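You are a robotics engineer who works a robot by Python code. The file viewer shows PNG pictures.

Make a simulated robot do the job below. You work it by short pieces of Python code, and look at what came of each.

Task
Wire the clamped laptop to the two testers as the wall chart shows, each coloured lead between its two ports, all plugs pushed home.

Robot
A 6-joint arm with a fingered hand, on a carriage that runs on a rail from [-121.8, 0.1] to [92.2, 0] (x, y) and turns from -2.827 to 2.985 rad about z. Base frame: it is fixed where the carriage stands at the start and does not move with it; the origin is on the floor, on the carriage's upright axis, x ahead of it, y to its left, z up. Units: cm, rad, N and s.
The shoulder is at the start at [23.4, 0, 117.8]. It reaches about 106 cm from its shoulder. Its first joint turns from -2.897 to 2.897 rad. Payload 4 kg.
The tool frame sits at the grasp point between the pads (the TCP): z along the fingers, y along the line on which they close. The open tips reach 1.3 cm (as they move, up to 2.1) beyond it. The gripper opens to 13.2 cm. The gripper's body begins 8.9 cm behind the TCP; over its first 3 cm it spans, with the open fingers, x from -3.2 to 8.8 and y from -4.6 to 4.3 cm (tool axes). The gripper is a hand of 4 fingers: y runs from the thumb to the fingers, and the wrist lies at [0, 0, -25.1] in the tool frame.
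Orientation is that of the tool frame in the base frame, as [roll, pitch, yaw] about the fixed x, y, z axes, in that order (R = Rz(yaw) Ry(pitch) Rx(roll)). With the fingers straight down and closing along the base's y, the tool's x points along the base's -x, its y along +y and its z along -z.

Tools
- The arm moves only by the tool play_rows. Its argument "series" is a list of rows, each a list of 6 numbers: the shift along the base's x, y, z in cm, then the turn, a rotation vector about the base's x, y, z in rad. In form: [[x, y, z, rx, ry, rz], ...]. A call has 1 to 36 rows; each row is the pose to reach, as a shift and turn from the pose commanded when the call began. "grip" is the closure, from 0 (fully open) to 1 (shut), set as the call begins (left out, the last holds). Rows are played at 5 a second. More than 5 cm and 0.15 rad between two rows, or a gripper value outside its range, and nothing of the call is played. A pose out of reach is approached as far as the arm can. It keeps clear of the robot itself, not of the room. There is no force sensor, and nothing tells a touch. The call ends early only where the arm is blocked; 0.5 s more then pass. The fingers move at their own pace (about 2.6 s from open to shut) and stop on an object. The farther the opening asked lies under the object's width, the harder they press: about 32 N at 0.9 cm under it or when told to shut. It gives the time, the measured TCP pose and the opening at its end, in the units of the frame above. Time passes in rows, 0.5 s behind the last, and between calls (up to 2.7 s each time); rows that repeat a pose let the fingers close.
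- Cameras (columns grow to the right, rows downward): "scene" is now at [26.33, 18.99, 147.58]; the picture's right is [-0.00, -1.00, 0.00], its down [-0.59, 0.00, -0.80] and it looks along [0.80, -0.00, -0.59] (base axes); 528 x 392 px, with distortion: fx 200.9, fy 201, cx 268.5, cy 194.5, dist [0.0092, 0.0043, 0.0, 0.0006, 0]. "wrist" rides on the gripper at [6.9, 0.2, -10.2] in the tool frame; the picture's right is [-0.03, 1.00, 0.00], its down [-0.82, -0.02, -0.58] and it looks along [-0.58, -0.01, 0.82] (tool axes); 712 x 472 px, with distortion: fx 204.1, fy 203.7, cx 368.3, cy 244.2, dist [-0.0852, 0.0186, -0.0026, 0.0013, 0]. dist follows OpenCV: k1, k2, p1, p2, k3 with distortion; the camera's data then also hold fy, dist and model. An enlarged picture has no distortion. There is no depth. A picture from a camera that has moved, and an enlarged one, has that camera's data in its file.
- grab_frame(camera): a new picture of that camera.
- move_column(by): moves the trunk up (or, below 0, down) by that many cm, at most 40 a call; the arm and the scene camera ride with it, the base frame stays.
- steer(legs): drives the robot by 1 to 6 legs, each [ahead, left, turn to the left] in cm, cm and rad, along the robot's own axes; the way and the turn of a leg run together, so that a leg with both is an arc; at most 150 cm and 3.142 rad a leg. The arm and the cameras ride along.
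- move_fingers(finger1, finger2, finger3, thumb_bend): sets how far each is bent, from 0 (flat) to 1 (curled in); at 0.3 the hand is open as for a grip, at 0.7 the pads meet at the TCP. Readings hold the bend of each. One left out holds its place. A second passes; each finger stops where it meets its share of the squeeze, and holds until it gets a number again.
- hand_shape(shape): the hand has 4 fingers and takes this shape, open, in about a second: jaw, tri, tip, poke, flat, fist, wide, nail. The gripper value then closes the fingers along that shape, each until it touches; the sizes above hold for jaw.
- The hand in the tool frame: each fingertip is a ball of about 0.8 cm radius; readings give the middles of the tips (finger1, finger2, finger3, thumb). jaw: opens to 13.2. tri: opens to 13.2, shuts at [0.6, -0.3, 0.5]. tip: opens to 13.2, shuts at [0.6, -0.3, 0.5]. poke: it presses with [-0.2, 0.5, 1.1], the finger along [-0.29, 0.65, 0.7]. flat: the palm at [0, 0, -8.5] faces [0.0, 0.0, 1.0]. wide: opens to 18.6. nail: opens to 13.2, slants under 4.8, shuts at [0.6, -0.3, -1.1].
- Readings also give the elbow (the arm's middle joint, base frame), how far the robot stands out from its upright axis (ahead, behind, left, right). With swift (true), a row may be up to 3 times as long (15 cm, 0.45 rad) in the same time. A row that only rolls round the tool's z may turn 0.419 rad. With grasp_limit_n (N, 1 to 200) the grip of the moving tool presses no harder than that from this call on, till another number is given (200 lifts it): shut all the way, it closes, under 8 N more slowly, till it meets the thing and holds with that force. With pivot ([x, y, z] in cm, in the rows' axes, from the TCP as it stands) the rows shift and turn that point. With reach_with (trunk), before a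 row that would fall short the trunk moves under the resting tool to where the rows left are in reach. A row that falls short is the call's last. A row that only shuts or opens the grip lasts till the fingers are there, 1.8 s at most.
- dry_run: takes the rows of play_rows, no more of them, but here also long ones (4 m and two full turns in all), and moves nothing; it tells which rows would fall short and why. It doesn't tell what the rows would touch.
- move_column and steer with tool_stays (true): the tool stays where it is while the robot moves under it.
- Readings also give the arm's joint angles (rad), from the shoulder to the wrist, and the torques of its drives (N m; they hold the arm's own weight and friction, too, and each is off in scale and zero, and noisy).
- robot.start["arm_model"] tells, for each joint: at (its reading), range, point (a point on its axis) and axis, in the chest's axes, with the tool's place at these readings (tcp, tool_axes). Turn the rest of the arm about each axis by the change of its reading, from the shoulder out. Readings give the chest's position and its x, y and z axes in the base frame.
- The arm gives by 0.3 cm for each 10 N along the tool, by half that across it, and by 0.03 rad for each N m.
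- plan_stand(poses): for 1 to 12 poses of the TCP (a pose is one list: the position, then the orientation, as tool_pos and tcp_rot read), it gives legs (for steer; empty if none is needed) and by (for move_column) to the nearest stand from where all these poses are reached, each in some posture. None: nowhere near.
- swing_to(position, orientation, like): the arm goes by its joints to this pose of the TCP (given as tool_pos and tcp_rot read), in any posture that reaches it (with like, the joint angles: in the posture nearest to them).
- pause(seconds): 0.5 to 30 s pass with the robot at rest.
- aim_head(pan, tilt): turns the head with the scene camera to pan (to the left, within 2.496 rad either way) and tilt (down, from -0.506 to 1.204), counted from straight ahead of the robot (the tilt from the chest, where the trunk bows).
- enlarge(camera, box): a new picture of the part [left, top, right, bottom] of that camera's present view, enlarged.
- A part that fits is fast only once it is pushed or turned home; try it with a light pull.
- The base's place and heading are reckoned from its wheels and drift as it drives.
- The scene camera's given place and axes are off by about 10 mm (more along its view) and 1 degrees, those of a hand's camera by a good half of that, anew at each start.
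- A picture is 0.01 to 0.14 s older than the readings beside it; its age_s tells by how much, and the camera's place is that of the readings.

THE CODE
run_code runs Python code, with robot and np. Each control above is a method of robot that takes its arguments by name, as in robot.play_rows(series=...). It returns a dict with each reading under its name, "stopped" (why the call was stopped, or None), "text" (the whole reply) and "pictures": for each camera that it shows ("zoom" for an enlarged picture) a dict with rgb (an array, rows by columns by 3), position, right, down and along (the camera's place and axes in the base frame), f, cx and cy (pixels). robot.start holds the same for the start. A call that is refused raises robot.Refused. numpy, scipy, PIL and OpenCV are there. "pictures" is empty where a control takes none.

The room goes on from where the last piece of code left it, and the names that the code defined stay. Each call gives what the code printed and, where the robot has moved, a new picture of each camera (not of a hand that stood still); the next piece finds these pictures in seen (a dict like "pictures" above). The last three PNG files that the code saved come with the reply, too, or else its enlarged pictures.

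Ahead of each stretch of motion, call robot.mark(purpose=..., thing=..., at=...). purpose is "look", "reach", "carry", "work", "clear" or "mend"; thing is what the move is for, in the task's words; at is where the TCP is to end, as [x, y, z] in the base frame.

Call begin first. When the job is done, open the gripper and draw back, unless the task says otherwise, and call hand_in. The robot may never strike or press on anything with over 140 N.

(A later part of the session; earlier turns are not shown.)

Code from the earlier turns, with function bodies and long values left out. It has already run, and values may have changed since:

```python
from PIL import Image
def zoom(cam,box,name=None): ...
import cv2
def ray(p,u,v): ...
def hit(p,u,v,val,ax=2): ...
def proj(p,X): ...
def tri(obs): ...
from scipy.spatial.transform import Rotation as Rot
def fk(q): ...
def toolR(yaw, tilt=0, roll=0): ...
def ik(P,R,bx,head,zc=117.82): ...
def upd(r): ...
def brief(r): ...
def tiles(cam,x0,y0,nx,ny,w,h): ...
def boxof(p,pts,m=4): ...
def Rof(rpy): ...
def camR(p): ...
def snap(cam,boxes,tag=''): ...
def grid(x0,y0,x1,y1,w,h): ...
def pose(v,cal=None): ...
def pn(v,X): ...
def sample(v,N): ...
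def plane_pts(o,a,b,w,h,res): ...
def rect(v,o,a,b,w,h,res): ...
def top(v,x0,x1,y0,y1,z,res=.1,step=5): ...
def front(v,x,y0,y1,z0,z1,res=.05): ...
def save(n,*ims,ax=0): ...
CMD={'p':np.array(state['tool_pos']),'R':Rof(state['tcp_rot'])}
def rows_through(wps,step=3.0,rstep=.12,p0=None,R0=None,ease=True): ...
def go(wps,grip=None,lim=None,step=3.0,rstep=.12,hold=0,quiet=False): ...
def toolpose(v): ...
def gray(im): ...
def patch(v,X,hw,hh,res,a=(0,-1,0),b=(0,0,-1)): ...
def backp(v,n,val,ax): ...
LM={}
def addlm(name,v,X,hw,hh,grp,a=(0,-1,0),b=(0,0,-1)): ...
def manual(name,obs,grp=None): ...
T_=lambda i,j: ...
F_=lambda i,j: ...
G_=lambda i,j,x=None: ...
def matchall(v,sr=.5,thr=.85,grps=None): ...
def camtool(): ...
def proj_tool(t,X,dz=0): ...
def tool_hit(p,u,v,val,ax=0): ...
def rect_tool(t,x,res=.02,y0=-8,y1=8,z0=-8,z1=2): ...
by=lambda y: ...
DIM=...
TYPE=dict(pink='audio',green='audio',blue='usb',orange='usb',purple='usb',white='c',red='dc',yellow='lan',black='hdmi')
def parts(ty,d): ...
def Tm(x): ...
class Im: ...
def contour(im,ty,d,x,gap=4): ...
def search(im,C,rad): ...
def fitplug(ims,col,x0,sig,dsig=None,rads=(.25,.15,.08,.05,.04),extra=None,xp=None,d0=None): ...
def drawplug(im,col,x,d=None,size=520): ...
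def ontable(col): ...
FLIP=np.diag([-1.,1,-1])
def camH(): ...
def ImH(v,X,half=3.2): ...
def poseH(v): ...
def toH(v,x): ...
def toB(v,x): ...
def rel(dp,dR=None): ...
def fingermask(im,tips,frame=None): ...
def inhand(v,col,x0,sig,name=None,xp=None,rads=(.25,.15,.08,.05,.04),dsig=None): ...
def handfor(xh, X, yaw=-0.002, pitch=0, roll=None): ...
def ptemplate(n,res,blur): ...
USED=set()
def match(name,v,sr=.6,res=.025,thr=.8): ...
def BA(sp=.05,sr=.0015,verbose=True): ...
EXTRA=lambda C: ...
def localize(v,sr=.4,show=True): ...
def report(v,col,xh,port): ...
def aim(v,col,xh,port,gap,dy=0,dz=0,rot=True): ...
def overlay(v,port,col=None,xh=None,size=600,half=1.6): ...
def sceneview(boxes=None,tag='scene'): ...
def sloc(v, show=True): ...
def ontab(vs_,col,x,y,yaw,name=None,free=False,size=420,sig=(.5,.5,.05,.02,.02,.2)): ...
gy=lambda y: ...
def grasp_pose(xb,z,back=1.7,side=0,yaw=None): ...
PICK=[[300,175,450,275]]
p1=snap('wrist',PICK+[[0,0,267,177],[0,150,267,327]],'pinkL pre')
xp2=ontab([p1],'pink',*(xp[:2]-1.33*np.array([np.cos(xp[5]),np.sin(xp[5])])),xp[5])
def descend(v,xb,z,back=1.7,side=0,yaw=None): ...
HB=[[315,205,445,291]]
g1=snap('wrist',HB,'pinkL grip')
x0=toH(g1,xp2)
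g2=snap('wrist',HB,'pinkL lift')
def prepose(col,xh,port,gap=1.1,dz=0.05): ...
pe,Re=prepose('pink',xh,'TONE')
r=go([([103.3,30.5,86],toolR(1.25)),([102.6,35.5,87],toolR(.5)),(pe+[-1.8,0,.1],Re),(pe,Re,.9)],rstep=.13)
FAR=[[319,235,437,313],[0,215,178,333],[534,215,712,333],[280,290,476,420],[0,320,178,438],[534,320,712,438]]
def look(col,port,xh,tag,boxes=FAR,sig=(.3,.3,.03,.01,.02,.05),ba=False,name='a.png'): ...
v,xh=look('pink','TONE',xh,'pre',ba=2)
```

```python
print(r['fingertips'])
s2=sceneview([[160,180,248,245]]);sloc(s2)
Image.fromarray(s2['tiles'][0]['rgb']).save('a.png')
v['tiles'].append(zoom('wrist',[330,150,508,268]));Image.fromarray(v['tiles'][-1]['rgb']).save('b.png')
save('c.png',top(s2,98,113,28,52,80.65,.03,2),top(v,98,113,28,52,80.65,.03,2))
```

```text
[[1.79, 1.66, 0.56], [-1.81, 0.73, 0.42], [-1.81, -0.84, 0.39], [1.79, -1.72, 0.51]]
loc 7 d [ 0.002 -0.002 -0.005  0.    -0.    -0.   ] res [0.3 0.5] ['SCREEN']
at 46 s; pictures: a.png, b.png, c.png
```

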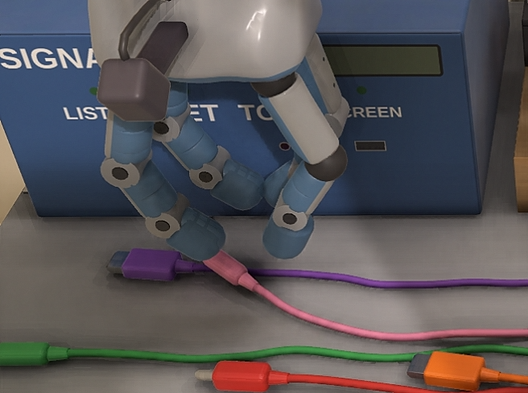

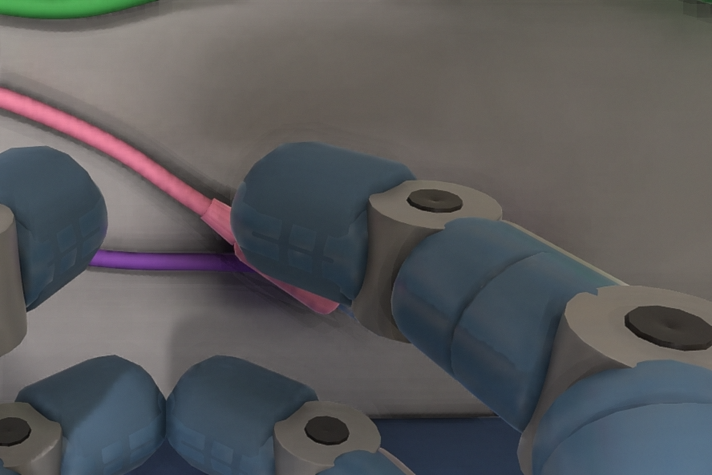

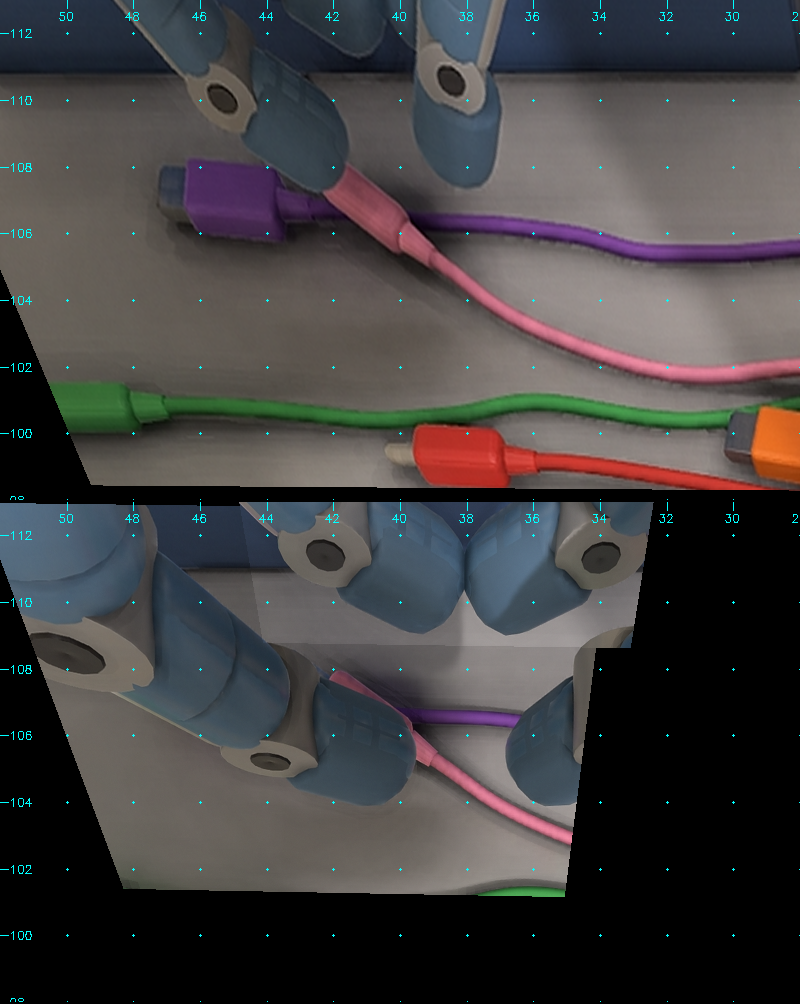

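```python
xp=np.array([107.65,41.85,80.9,0,0,.83])
pg,Rg=grasp_pose(xp,84.0)
robot.mark(purpose='mend',thing='pink lead, left plug',at=pg.round(1).tolist())
r=go([(pg+[-.2,-.2,1.5],toolR(.6)),(pg,Rg,1.2)],grip=gy(1.7),rstep=.14)
p2=snap('wrist',PICK+[[0,200,200,333],[512,200,712,333]],'pinkL pre2');localize(p2)
s3=sceneview([[160,180,248,245]]);sloc(s3)
ims=[Im(p2,xp[:3]-[.6,.6,0],half=3),Im(s2,xp[:3]-[.6,.6,0],half=3)]
xx,d,sd=fitplug(ims[:1],'pink',xp,[.5,.5,.3,.3,.15,.2],rads=(.5,.3,.15,.08,.05));print(xx.round(3),sd[:6].round(3),toH(p2,xx).round(2))
save('a.png',drawplug(ims[0],'pink',xx,size=475),p2['tiles'][0]['rgb'],ax=1)
save('b.png',drawplug(ims[1],'pink',xx,size=393),s3['tiles'][0]['rgb'],ax=1)
```

```text
t 47.8 n 7 stop None pos [105.25, 39.3, 83.96] err [-0.04  0.03 -0.04] [-0.0011  0.0032  0.0026] w 1.76 bend [0.65, 0.65, 0.65, 0.65] chest [56.78, 0.13, 95.92]
no marks
loc 9 d [ 0.005  0.    -0.001  0.    -0.    -0.   ] res [0.3 0.6] ['NET', 'SCREEN']
[107.256  42.014  81.337  -0.071  -0.177   0.99 ] [0.021 0.025 0.042 0.027 0.016 0.002] [ 3.24  0.32 -2.61 -0.07 -0.18  0.16]
at 48 s; pictures: scene, wrist, a.png, b.png
```

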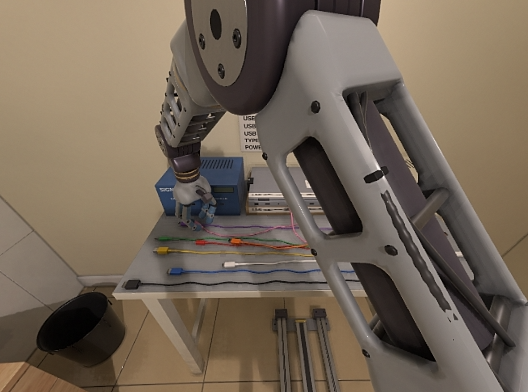

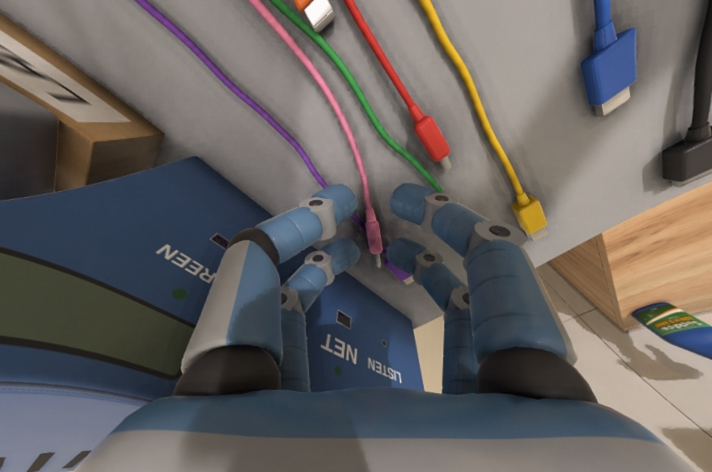

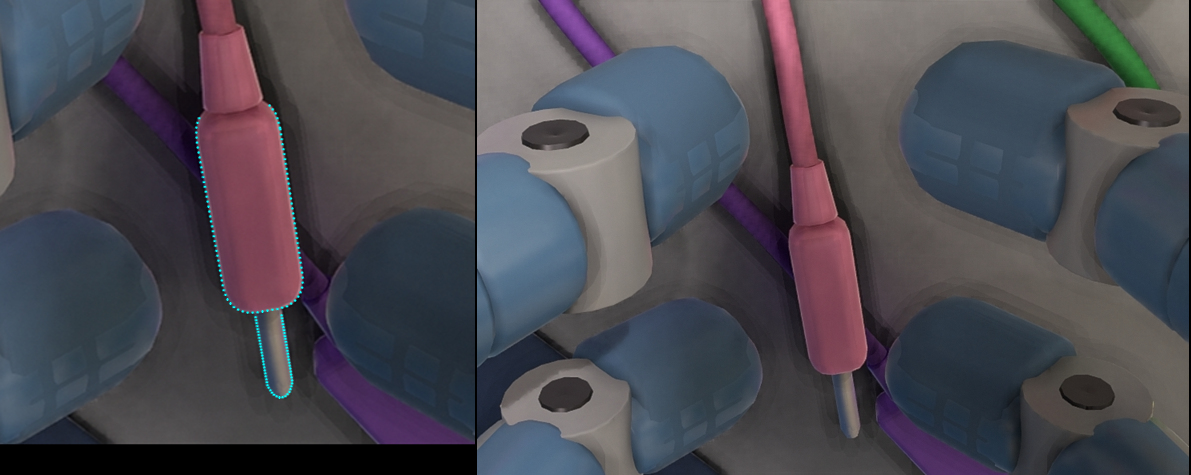

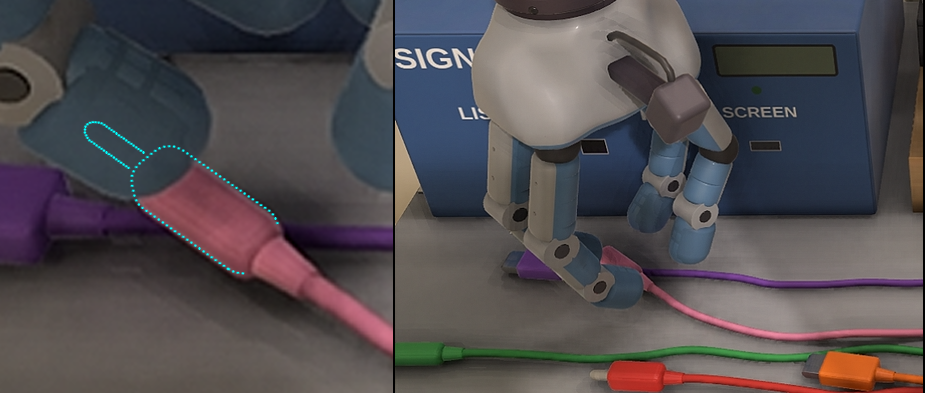

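```python
t_,Q_=Tm(xx);pin=t_-Q_[:,0]*1.72;pin[2]=81.05
Rg=toolR(.92,.09);pg=pin-Rg@np.array([-1.8,0,.55])+np.array([-.08,.06,0]);print(pin,pg)
r=go([(pg+[0,0,1.1],Rg,1.5),(pg,Rg,.6)]);print(r['joint torques'],r['fingertips'])
r=robot.move_fingers(finger2=.715,finger3=.715);brief(r);print(r['joint torques'],r['fingertips'])
g1=snap('wrist',HB,'pinkL grip2')
x0=toH(g1,xx);print(x0.round(2));xh=inhand(g1,'pink',x0,[.3,.3,.15,.05,.1,.1],'b.png',rads=(.4,.25,.15,.08,.05,.04))
save('a.png',g1['tiles'][0]['rgb'])
```

```text
[106.32676698  40.59866363  81.05      ] [105.13075652  39.1930476   81.43599261]
t 48.9 n 4 stop None pos [105.11, 39.27, 81.68] err [-0.02  0.08  0.24] [-0.0014 -0.0035 -0.0017] w 1.76 bend [0.65, 0.65, 0.65, 0.65] chest [56.77, 0.13, 95.92]
[-0.26, -22.72, 0.39, -5.89, -0.09, -0.09, -0.11] [[1.79, 1.66, 0.56], [-1.78, 1.79, 0.48], [-1.8, -1.67, 0.5], [1.79, -1.72, 0.51]]
t 50.1 stop None pos [105.11, 39.26, 81.67] rot [-3.138, 0.09, -2.224] w 1.88 bend [0.65, 0.68, 0.68, 0.65] chest [56.77, 0.13, 95.92]
[-0.7, -22.37, 0.34, -6.02, -0.1, 0.0, -0.11] [[1.79, 1.66, 0.56], [-1.77, 1.06, 0.56], [-1.75, -1.01, 0.64], [1.79, -1.72, 0.51]]
[ 3.44 -0.02 -0.61 -0.06 -0.08  0.07]
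pink in hand [ 3.351  0.124 -0.744 -0.028 -0.084  0.058] sd [0.038 0.003 0.04  0.023 0.008 0.002] tip [ 4.724  0.203 -0.628]
at 50 s; pictures: scene, wrist, b.png, a.png
```

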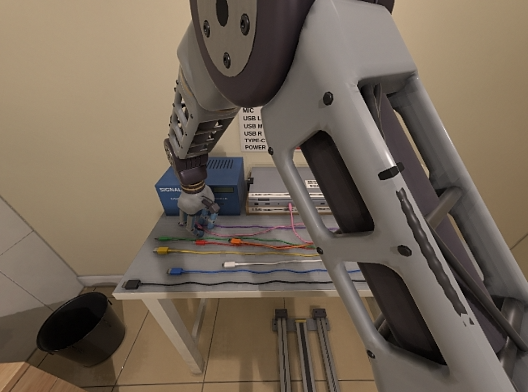

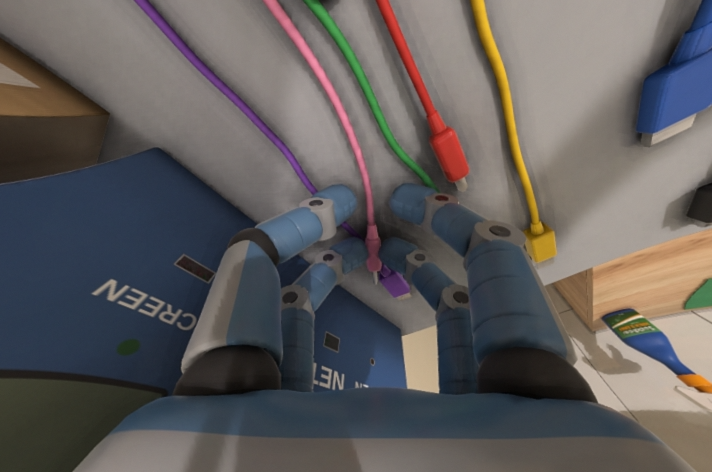

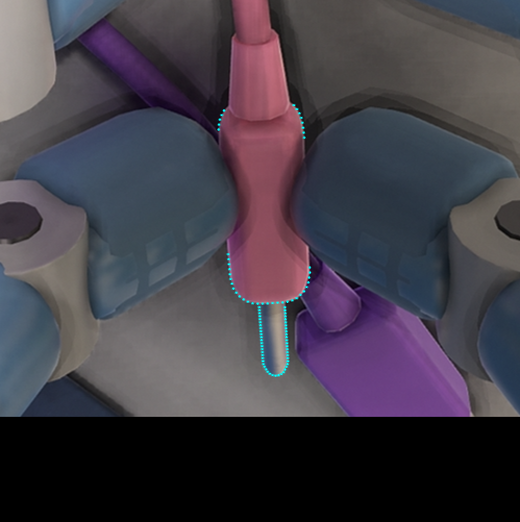

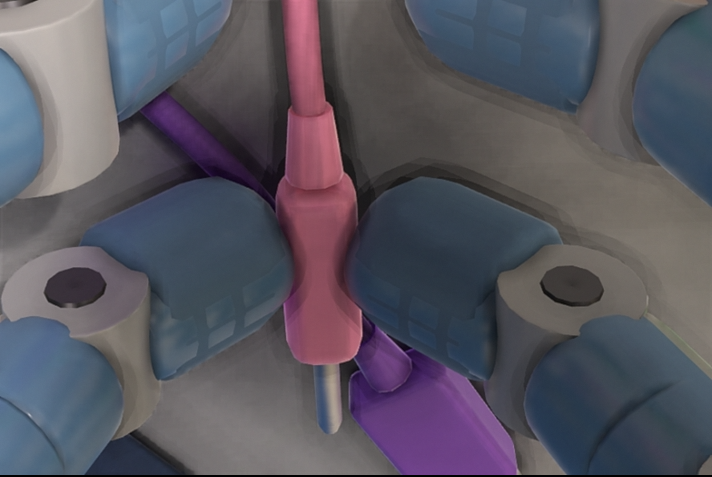

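```python
robot.mark(purpose='carry',thing='pink lead, left plug, to TONE',at=[105.4,38.2,86.2])
def prepose(col,xh,port,gap=1.1,dz=0.05,pitch=0,yaw=.001):
    ty=TYPE[col];n=DIM[ty][4];u=Rot.from_euler('xyz',[0,pitch,yaw]).as_matrix()[:,0]
    return handfor(xh,LM[port]['X']+[-gap,0,dz]-u*n,yaw=yaw,pitch=pitch,roll=None if ty in('audio','dc') else 0)
xh[3]=0
pe,Re=prepose('pink',xh,'TONE',pitch=-.04);print(pe)
r=go([(CMD['p']+[-.1,0,1.0],CMD['R'],.7),([104.2,38.9,84],toolR(.7,.06),1.5),(pe+[-1.6,0,0],Re,1.5),(pe,Re,.8)],rstep=.1)
print(r['fingertips'])
v,xh=look('pink','TONE',xh,'pre',sig=(.3,.3,.06,.01,.05,.05))
```

```text
[105.48279716  38.19276711  86.12271678]
t 53.6 n 15 stop None pos [105.43, 38.34, 86.25] err [-0.05  0.15  0.13] [0.0042 0.0019 0.0042] w 1.88 bend [0.65, 0.7, 0.67, 0.65] chest [56.78, 0.13, 95.92]
[[1.79, 1.66, 0.56], [-1.82, 0.89, 0.43], [-1.81, -1.2, 0.56], [1.79, -1.72, 0.51]]
loc 27 d [-0.002 -0.2   -0.019 -0.001  0.    -0.001] res [0.5 2.2] ['TONE', 'VIDEO', 'PHONES', 'USBL']
pink in hand [ 3.392 -0.061 -0.74   0.001 -0.096  0.054] sd [0.035 0.002 0.035 0.009 0.02  0.002] tip [ 4.764  0.012 -0.608] 
tip-port [-1.188 -0.136  0.123] front-port [-2.566 -0.137  0.05 ] rpy [ 0.005 -0.053  0.001]
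hand-cmd [-0.12  0.03  0.05]
at 54 s; pictures: scene, wrist, a.png
```

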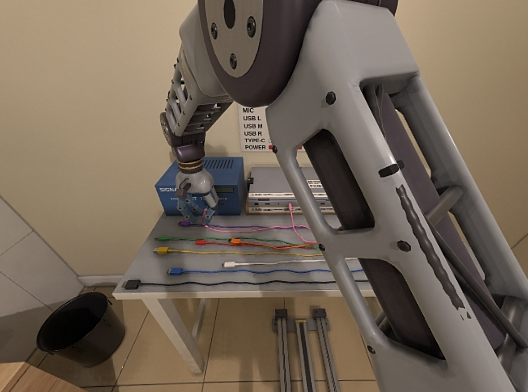

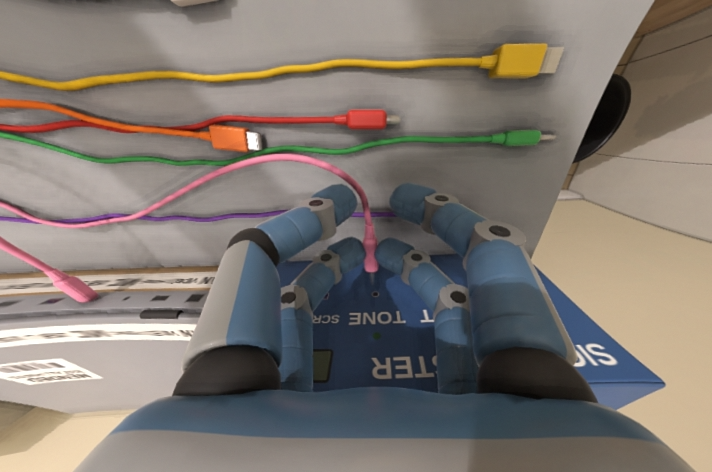

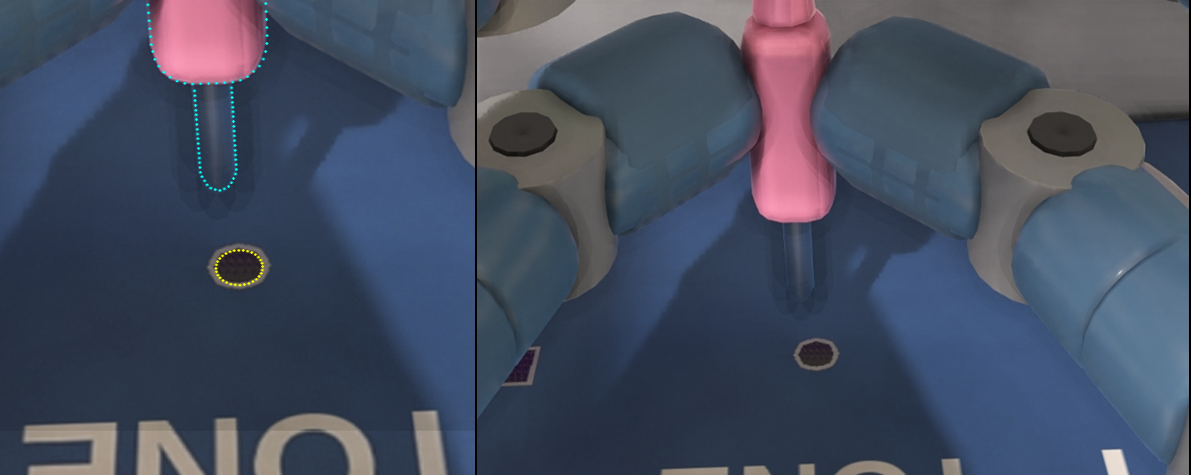

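```python
def nosecheck(v,col,xh,name='b.png',half=1.3,size=520):
    t,Q=Tm(xh);n=DIM[TYPE[col]][4];im=ImH(v,t+Q[:,0]*n*.6,half=half)
    a=im.rgb.astype(np.float32);h=a.shape[0];c=a[h//3:,h//4:-h//4].reshape(-1,3);lo=np.percentile(c,1,axis=0);hi=np.percentile(c,85,axis=0)+12
    im.rgb=((a-lo)/(hi-lo)*220+10).clip(0,255).astype(np.uint8)
    save(name,cv2.resize(im.rgb,(size,size),interpolation=cv2.INTER_CUBIC),drawplug(im,col,xh,size=size),ax=1)
nosecheck(v,'pink',xh)
```

```text
at 54 s; pictures: b.png
```

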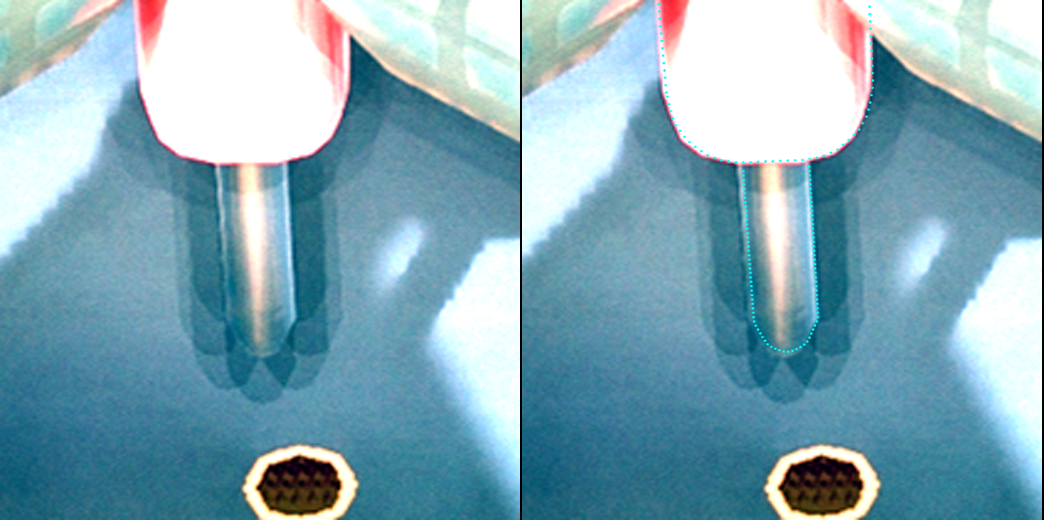

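```python
robot.mark(purpose='work',thing='pink lead, plug into TONE',at=[108,38.3,86])
def enter(v,col,xh,port,depth=.35,dz=0,dy=0):
    e=report(v,col,xh,port);d=np.array([0,-e[1]+dy,-e[2]+dz]);g=-e[0]
    r=go([rel(d+[max(0,g-.65),0,0]),rel(d+[g+depth,0,0])],step=.45);print(r['joint torques']);return r
r=enter(v,'pink',xh,'TONE',.4,dz=.01)
MID=[[319,235,437,313],[0,215,178,333],[534,215,712,333],[280,290,476,420]]
v,xh=look('pink','TONE',xh,'enter',MID)
```

```text
tip-port [-1.188 -0.136  0.123] front-port [-2.566 -0.137  0.05 ] rpy [ 0.005 -0.053  0.001]
t 55.2 n 5 stop None pos [106.9, 38.31, 86.1] err [-0.17 -0.02  0.09] [0.0044 0.0039 0.0052] w 1.88 bend [0.65, 0.7, 0.67, 0.65] chest [56.77, 0.14, 95.92]
[0.73, -26.0, 0.2, -8.13, -0.48, -0.71, -0.07]
loc 20 d [-0.003 -0.103 -0.056 -0.002 -0.001 -0.001] res [0.3 0.7] ['VIDEO', 'PHONES', 'USBL']
pink in hand [ 3.332 -0.042 -0.733  0.001 -0.099  0.067] sd [0.025 0.003 0.024 0.009 0.017 0.002] tip [ 4.702  0.051 -0.596] 
tip-port [ 0.37  -0.005  0.077] front-port [-1.007 -0.025  0.001] rpy [ 0.005 -0.055  0.015]
hand-cmd [-0.09 -0.01  0.11]
at 55 s; pictures: scene, wrist, a.png
```

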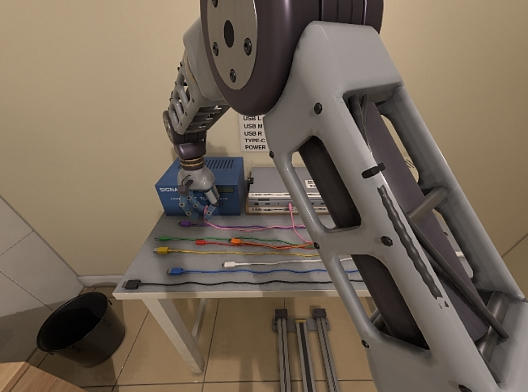

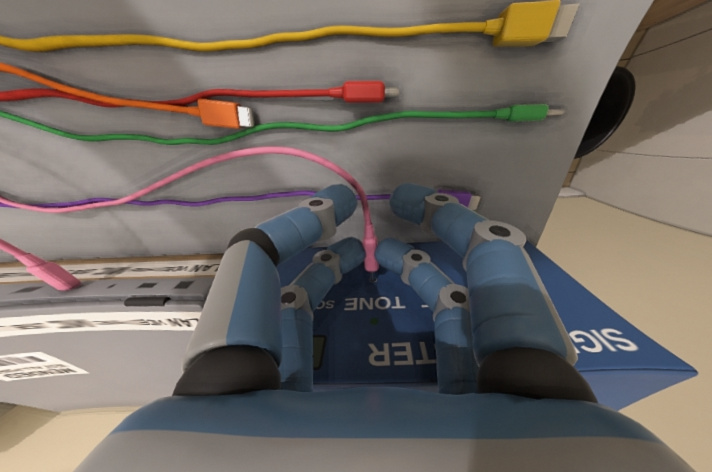

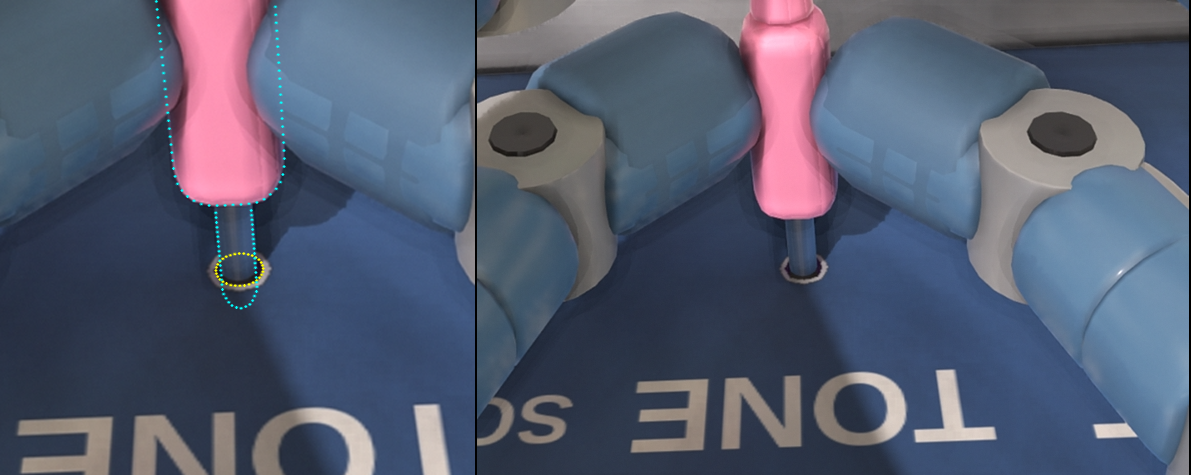

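```python
def about(dp,rv,pt=(-1.8,0,.55)):
    R=Rot.from_rotvec(rv).as_matrix()@CMD['R'];c=CMD['p']+CMD['R']@np.array(pt)
    return c+np.array(dp,float)-R@np.array(pt),R
print(Rot.from_matrix(CMD['R']@FLIP).as_euler('xyz'))
w1=about([.55,.04,.03],[0,-.04,0]);w2=about([1.7,.04,.03],[0,-.04,0])
r=go([w1,w2],step=.29,hold=1);print(r['joint torques'],r['fingertips'])
USED.add('TONE')
v,xh2=look('pink','TONE',xh+[-.2,0,0,0,.08,0],'home',MID,sig=(.4,.3,.08,.01,.05,.05))
```

```text
[-0.00254747  0.04386599 -0.05702736]
t 56.7 n 7 stop None pos [108.37, 38.55, 86.04] err [-0.38  0.18  0.07] [ 0.0023  0.0079 -0.0026] w 1.88 bend [0.65, 0.71, 0.68, 0.65] chest [56.75, 0.14, 95.93]
[3.81, -25.87, 0.06, -10.51, -1.49, -2.08, -0.05] [[1.79, 1.66, 0.56], [-1.84, 0.56, 0.37], [-1.81, -1.2, 0.56], [1.79, -1.72, 0.51]]
loc 18 d [-0.    -0.113 -0.065 -0.003  0.001  0.   ] res [0.3 1.2] ['VIDEO', 'PHONES']
pink in hand [ 2.777 -0.058 -0.703  0.002  0.004  0.102] sd [0.052 0.033 0.064 0.01  0.035 0.017] tip [ 4.15   0.082 -0.709] 
tip-port [1.145 0.068 0.179] front-port [-0.234  0.011  0.197] rpy [0.007 0.013 0.041]
hand-cmd [-0.46 -0.01  0.2 ]
at 57 s; pictures: scene, wrist, a.png
```

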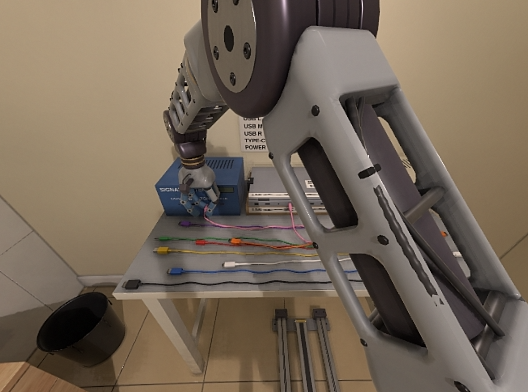

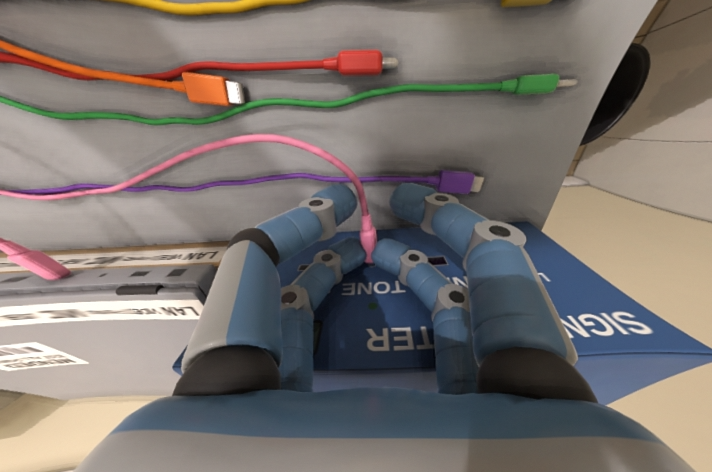

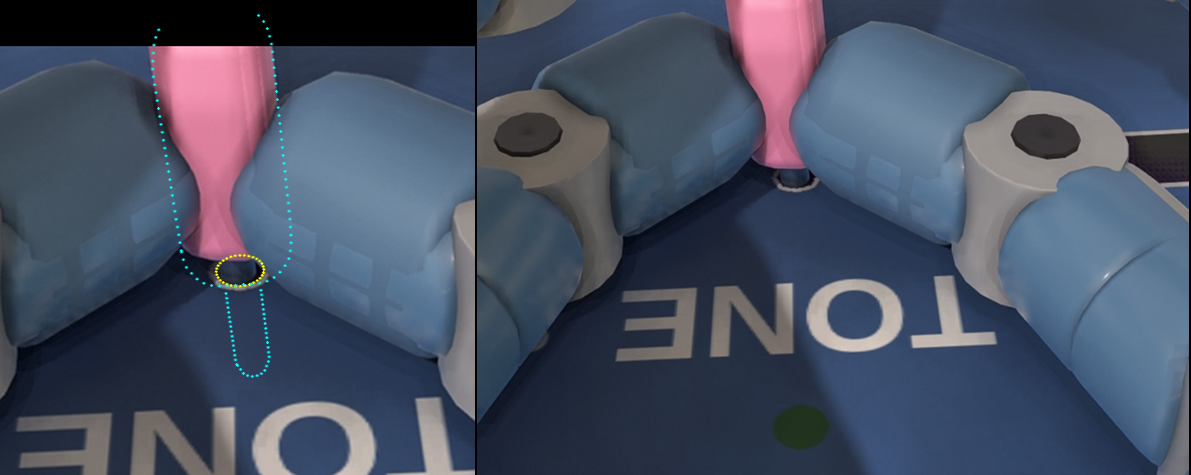

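```python
robot.mark(purpose='mend',thing='pink lead, plug in TONE',at=[107.3,38.1,85.7])
r=go([rel([-.35,0,0])],quiet=True)
r=robot.move_fingers(finger2=by(1.7),finger3=by(1.7));upd(r)
P=LM['TONE']['X']
r=go([(P+[-.4-3.62+.0,0,.34],toolR(0))],step=.7)
r=robot.move_fingers(finger2=.72,finger3=.72);upd(r);print(r['fingertips'])
v,xh=look('pink','TONE',np.array([3.55,0,-.42,0,0,0]),'regrip',MID,sig=(.4,.3,.08,.01,.03,.05))
```

```text
t 59.3 n 2 stop None pos [107.27, 38.12, 85.62] err [ 0.01 -0.01  0.04] [ 0.0056 -0.004  -0.0004] w 1.89 bend [0.65, 0.64, 0.64, 0.65] chest [56.78, 0.13, 95.92]
[[1.79, 1.66, 0.56], [-1.79, 1.02, 0.64], [-1.76, -1.13, 0.64], [1.79, -1.72, 0.51]]
loc 20 d [-0.155 -0.206 -0.059 -0.001 -0.001 -0.001] res [0.5 2.1] ['VIDEO', 'PHONES']
pink in hand [ 3.548 -0.002 -0.414  0.002  0.012  0.009] sd [0.044 0.004 0.041 0.01  0.018 0.005] tip [ 4.928  0.011 -0.43 ] 
tip-port [ 0.849 -0.019  0.133] front-port [-0.531 -0.029  0.141] rpy [0.006 0.006 0.007]
hand-cmd [-0.06 -0.02  0.2 ]
at 60 s; pictures: scene, wrist, a.png
```

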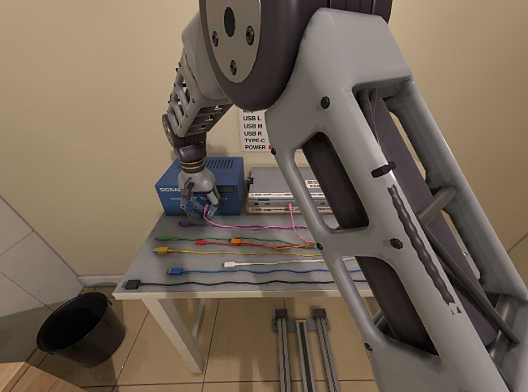

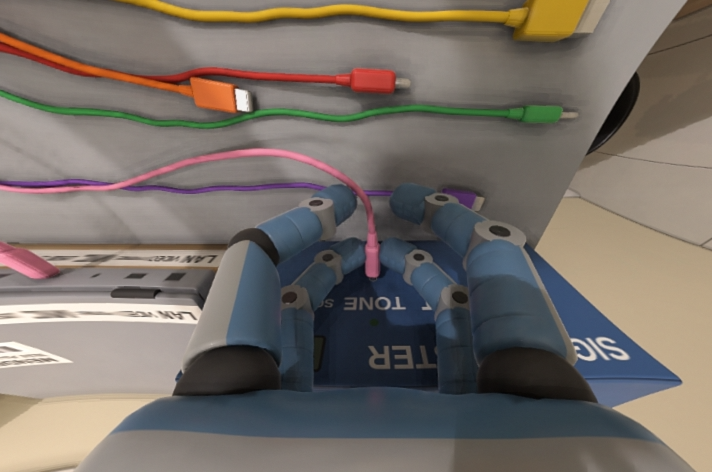

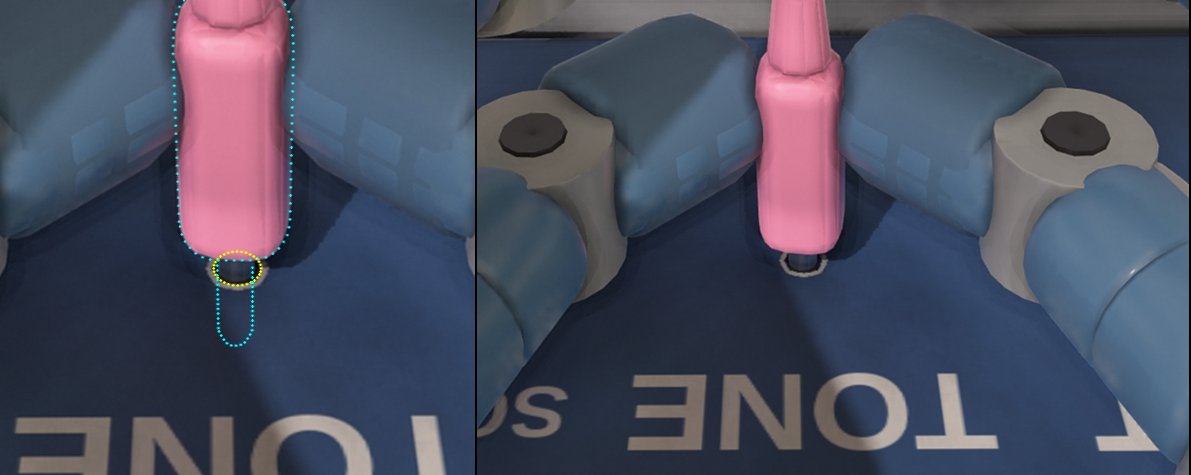

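```python
robot.mark(purpose='work',thing='pink lead, plug into TONE',at=[107.9,38.1,85.7])
r=go([rel([1.25,.02,-.03])],step=.25,hold=1);print(r['joint torques'],r['fingertips'])
v,xh2=look('pink','TONE',xh+[-.2,0,0,0,0,0],'home',MID,sig=(.4,.3,.05,.01,.03,.05),ba=2)
```

```text
t 61.9 n 7 stop None pos [108.38, 38.13, 85.6] err [-0.13 -0.02  0.05] [ 0.0016  0.003  -0.0006] w 1.88 bend [0.65, 0.71, 0.69, 0.65] chest [56.77, 0.13, 95.92]
[2.94, -25.63, -0.02, -9.09, -1.18, -1.07, -0.11] [[1.79, 1.66, 0.56], [-1.77, 0.58, 0.28], [-1.79, -0.95, 0.65], [1.79, -1.72, 0.51]]
loc 19 d [ 0.013 -0.016 -0.091 -0.002 -0.001 -0.001] res [0.4 2.4] ['VIDEO', 'PHONES']
cost 124.1 obs 508 rms 0.49 med 0.27
wrist [-0.3219  0.383   0.2482  0.0044  0.0018 -0.0152] cam in tool [  6.53  -0.15 -10.25] scene [-0.2408 -0.3368  0.2552  0.0122  0.0173  0.0054]
{'load': [111.3507, 0.0007], 'sig': [111.3772, -0.0002], 'lap': [111.345, 0.0004], 'stand': [111.6542, 0.0005]}
20 TONE pre [-0.0408  0.1055  0.0216  0.0016 -0.0002  0.0006] 25
21 scene [ 0.0008 -0.0007 -0.0021  0.     -0.0001 -0.0001] 7
23 scene [ 0.0017  0.0015  0.0016  0.     -0.0001  0.0001] 9
25 TONE pre [ 0.0217 -0.1217  0.0171 -0.      0.0003 -0.0003] 27
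26 TONE enter [ 0.0185 -0.0205 -0.0219 -0.0006 -0.0005 -0.0006] 20
27 TONE home [ 0.0186 -0.0342 -0.0277 -0.0013  0.0009  0.    ] 18
28 TONE regrip [-0.1423 -0.1306 -0.0268  0.0006 -0.0005 -0.0007] 20
29 TONE home [ 0.0224  0.0627 -0.0601 -0.0008 -0.0003 -0.001 ] 19
bad []
pink in hand [ 3.761  0.051 -0.406  0.002  0.009  0.01 ] sd [0.074 0.055 0.049 0.01  0.03  0.047] tip [ 5.141  0.065 -0.418] 
tip-port [2.089 0.112 0.079] front-port [0.709 0.1   0.094] rpy [0.005 0.011 0.009]
hand-cmd [-0.2   0.01  0.19]
at 62 s; pictures: scene, wrist, a.png
```

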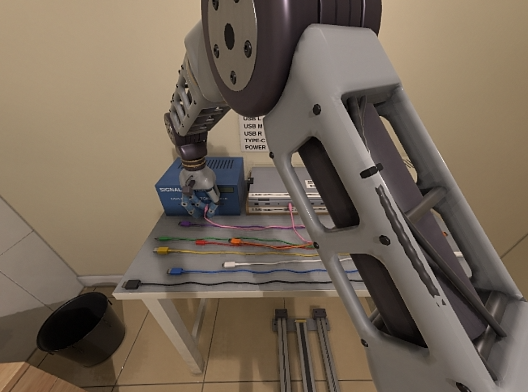

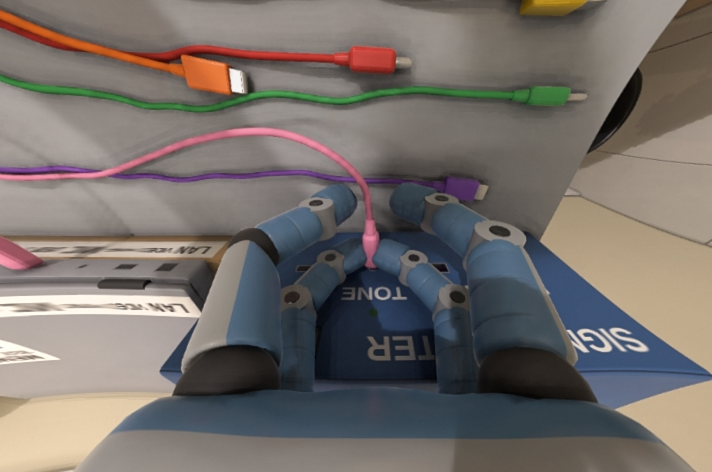

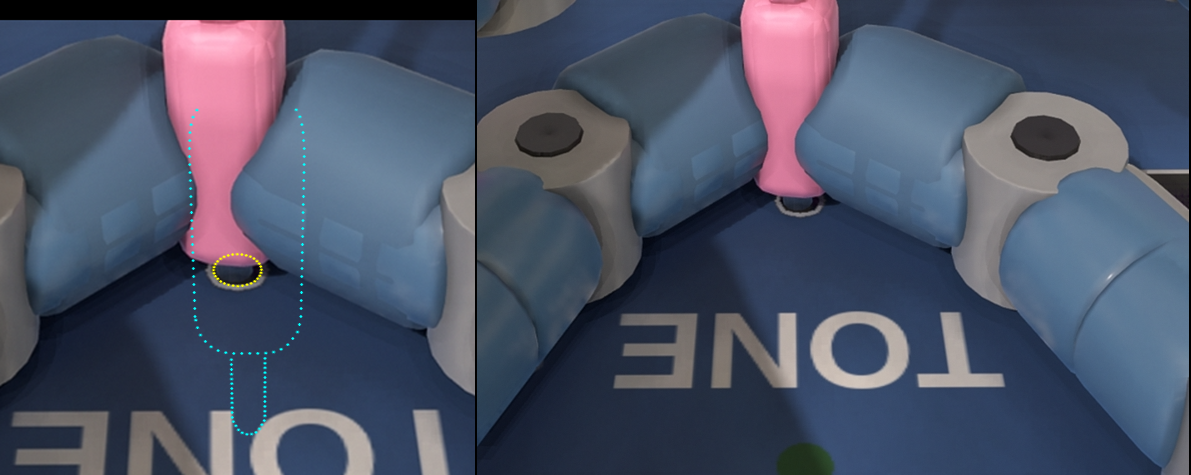

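```python
robot.mark(purpose='mend',thing='pink lead, plug in TONE',at=[105.7,38.1,85.6])
P=LM['TONE']['X'];print(P)
r=robot.move_fingers(finger2=by(1.6),finger3=by(1.6));upd(r)
r=go([(np.array([P[0]-.42-2.66-.8-1.8,CMD['p'][1],CMD['p'][2]-.08]),toolR(0))],step=1.0)
r=robot.move_fingers(finger2=.715,finger3=.715);upd(r);print(r['fingertips'])
MID=[[310,225,446,315],[0,215,178,333],[534,215,712,333],[280,290,476,420]]
v,xh=look('pink','TONE',np.array([5.25,0,-.42,0,0,0]),'neck',MID,sig=(.4,.3,.08,.01,.03,.05))
```

```text
[111.35924862  38.10604974  85.23466815]
t 63.9 n 3 stop None pos [105.63, 38.09, 85.45] err [-0.05 -0.06 -0.02] [0.0006 0.001  0.0016] w 1.89 bend [0.65, 0.65, 0.65, 0.65] chest [56.78, 0.13, 95.92]
[[1.79, 1.66, 0.56], [-1.85, 0.8, 0.52], [-1.83, -0.82, 0.5], [1.79, -1.72, 0.51]]
loc 22 d [ 0.058 -0.028  0.074  0.     0.     0.   ] res [0.2 1. ] ['VIDEO', 'PHONES']
pink in hand [ 5.403  0.013 -0.248  0.003  0.015  0.003] sd [0.052 0.005 0.041 0.01  0.018 0.003] tip [ 6.782  0.018 -0.269] 
tip-port [ 1.007 -0.027  0.024] front-port [-0.373 -0.03   0.044] rpy [0.007 0.015 0.002]
hand-cmd [-0.1  -0.08  0.06]
at 65 s; pictures: scene, wrist, a.png
```

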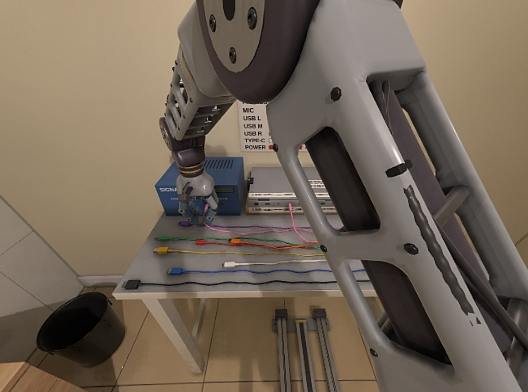

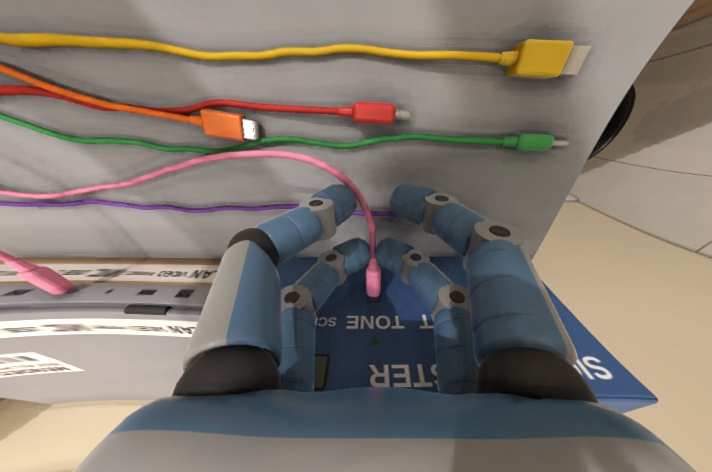

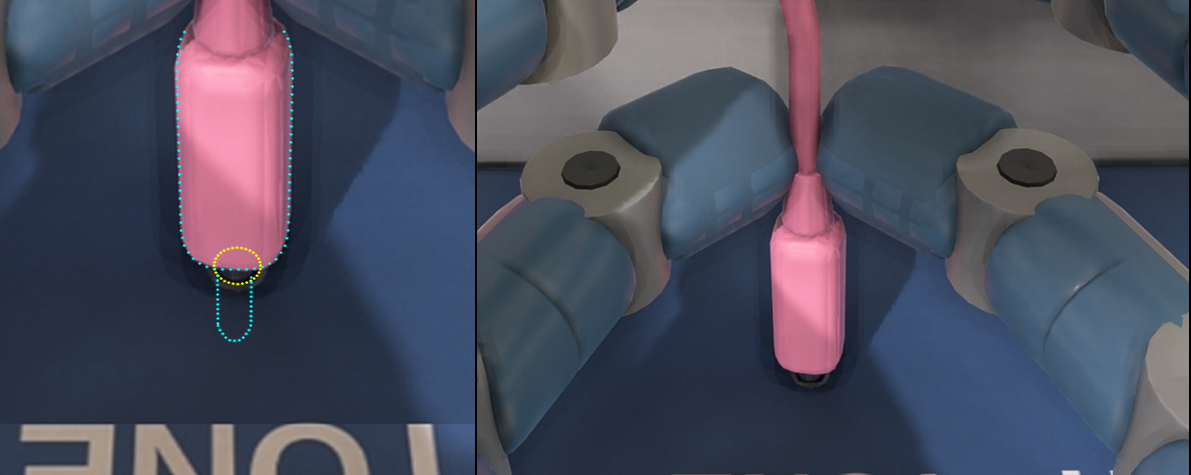

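```python
robot.mark(purpose='work',thing='pink lead, plug into TONE',at=[106.6,38.1,85.6])
r=go([rel([1.4,.05,.06])],step=.28,hold=1);print(r['joint torques'],r['fingertips'])
v,xh2=look('pink','TONE',xh+[-.5,0,0,0,0,0],'home',MID,sig=(.4,.3,.08,.01,.03,.05))
```

```text
t 67.1 n 7 stop None pos [106.47, 38.14, 85.32] err [-0.61 -0.06 -0.21] [-0.0006  0.011   0.0006] w 1.89 bend [0.65, 0.7, 0.7, 0.65] chest [56.75, 0.13, 95.93]
[4.91, -27.11, 0.23, -13.59, -1.92, -3.66, -0.16] [[1.79, 1.66, 0.56], [-1.79, 0.81, 0.35], [-1.8, -0.84, 0.48], [1.79, -1.72, 0.51]]
loc 20 d [ 0.05  -0.011  0.092  0.     0.    -0.001] res [0.3 0.8] ['VIDEO', 'PHONES']
pink in hand [ 4.793 -0.087 -0.114  0.005  0.044 -0.011] sd [0.055 0.006 0.052 0.01  0.026 0.004] tip [ 6.172 -0.102 -0.176] 
tip-port [ 1.326 -0.021 -0.027] front-port [-0.052 -0.004  0.047] rpy [ 0.005  0.054 -0.012]
hand-cmd [-0.56 -0.   -0.09]
at 67 s; pictures: scene, wrist, a.png
```

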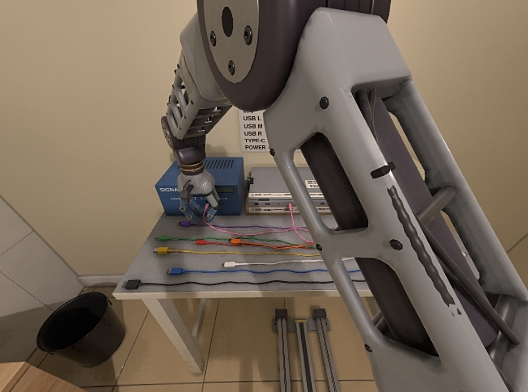

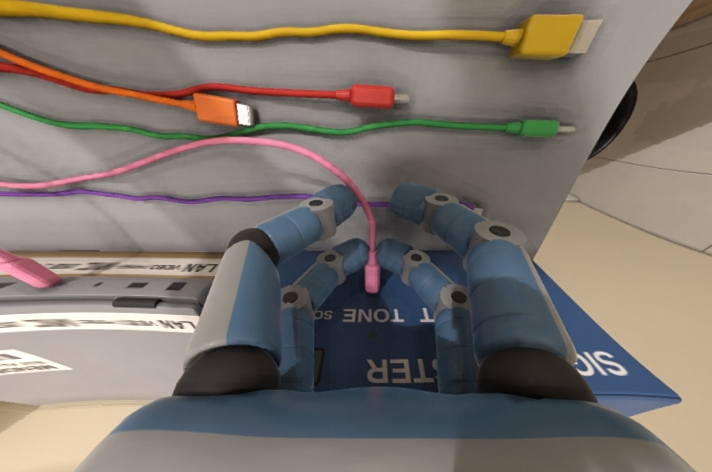

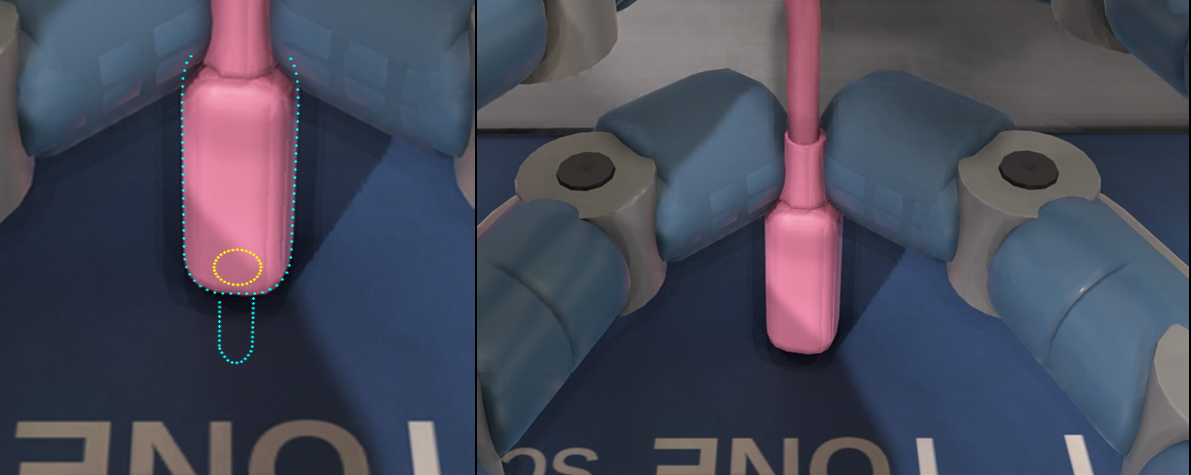

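```python
r=go([rel([-1.1,0,0])],step=.4);print(r['joint torques'],r['fingertips'])
v,xh3=look('pink','TONE',xh2+[.4,0,-.1,0,-.04,0],'pull',MID,sig=(.4,.3,.1,.01,.02,.05))
s4=sceneview([[160,180,248,245]]);sloc(s4);Image.fromarray(s4['tiles'][0]['rgb']).save('b.png')
v['tiles'].append(zoom('wrist',[380,130,558,248]))
xpl=ontab([s4],'purple',107.1,45,1.53,'c.png')
```

```text
t 68.2 n 3 stop None pos [106.1, 38.27, 85.49] err [ 0.12  0.07 -0.04] [ 0.0046 -0.002  -0.0016] w 1.88 bend [0.65, 0.7, 0.7, 0.65] chest [56.8, 0.13, 95.92]
[-2.36, -24.8, 0.17, -6.85, 0.42, 0.31, -0.07] [[1.79, 1.66, 0.56], [-1.77, 0.83, 0.51], [-1.8, -0.84, 0.48], [1.79, -1.72, 0.51]]
loc 20 d [-0.038  0.011  0.009  0.001 -0.001  0.001] res [0.2 0.4] ['VIDEO', 'PHONES']
pink in hand [ 5.077 -0.107 -0.147  0.006  0.012 -0.015] sd [0.047 0.005 0.043 0.01  0.018 0.003] tip [ 6.456 -0.127 -0.163] 
tip-port [ 1.187 -0.017  0.193] front-port [-0.193  0.007  0.207] rpy [ 0.011  0.01  -0.017]
hand-cmd [0.11 0.03 0.05]
loc 7 d [ 0.    -0.001  0.002  0.    -0.    -0.   ] res [0.2 0.4] ['SCREEN']
purple front [107.213  46.182  80.644   0.007   0.005   1.444] sd [0.05 0.03 0.05 0.02 0.01 0.01]
at 68 s; pictures: scene, wrist, a.png, b.png, c.png
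```

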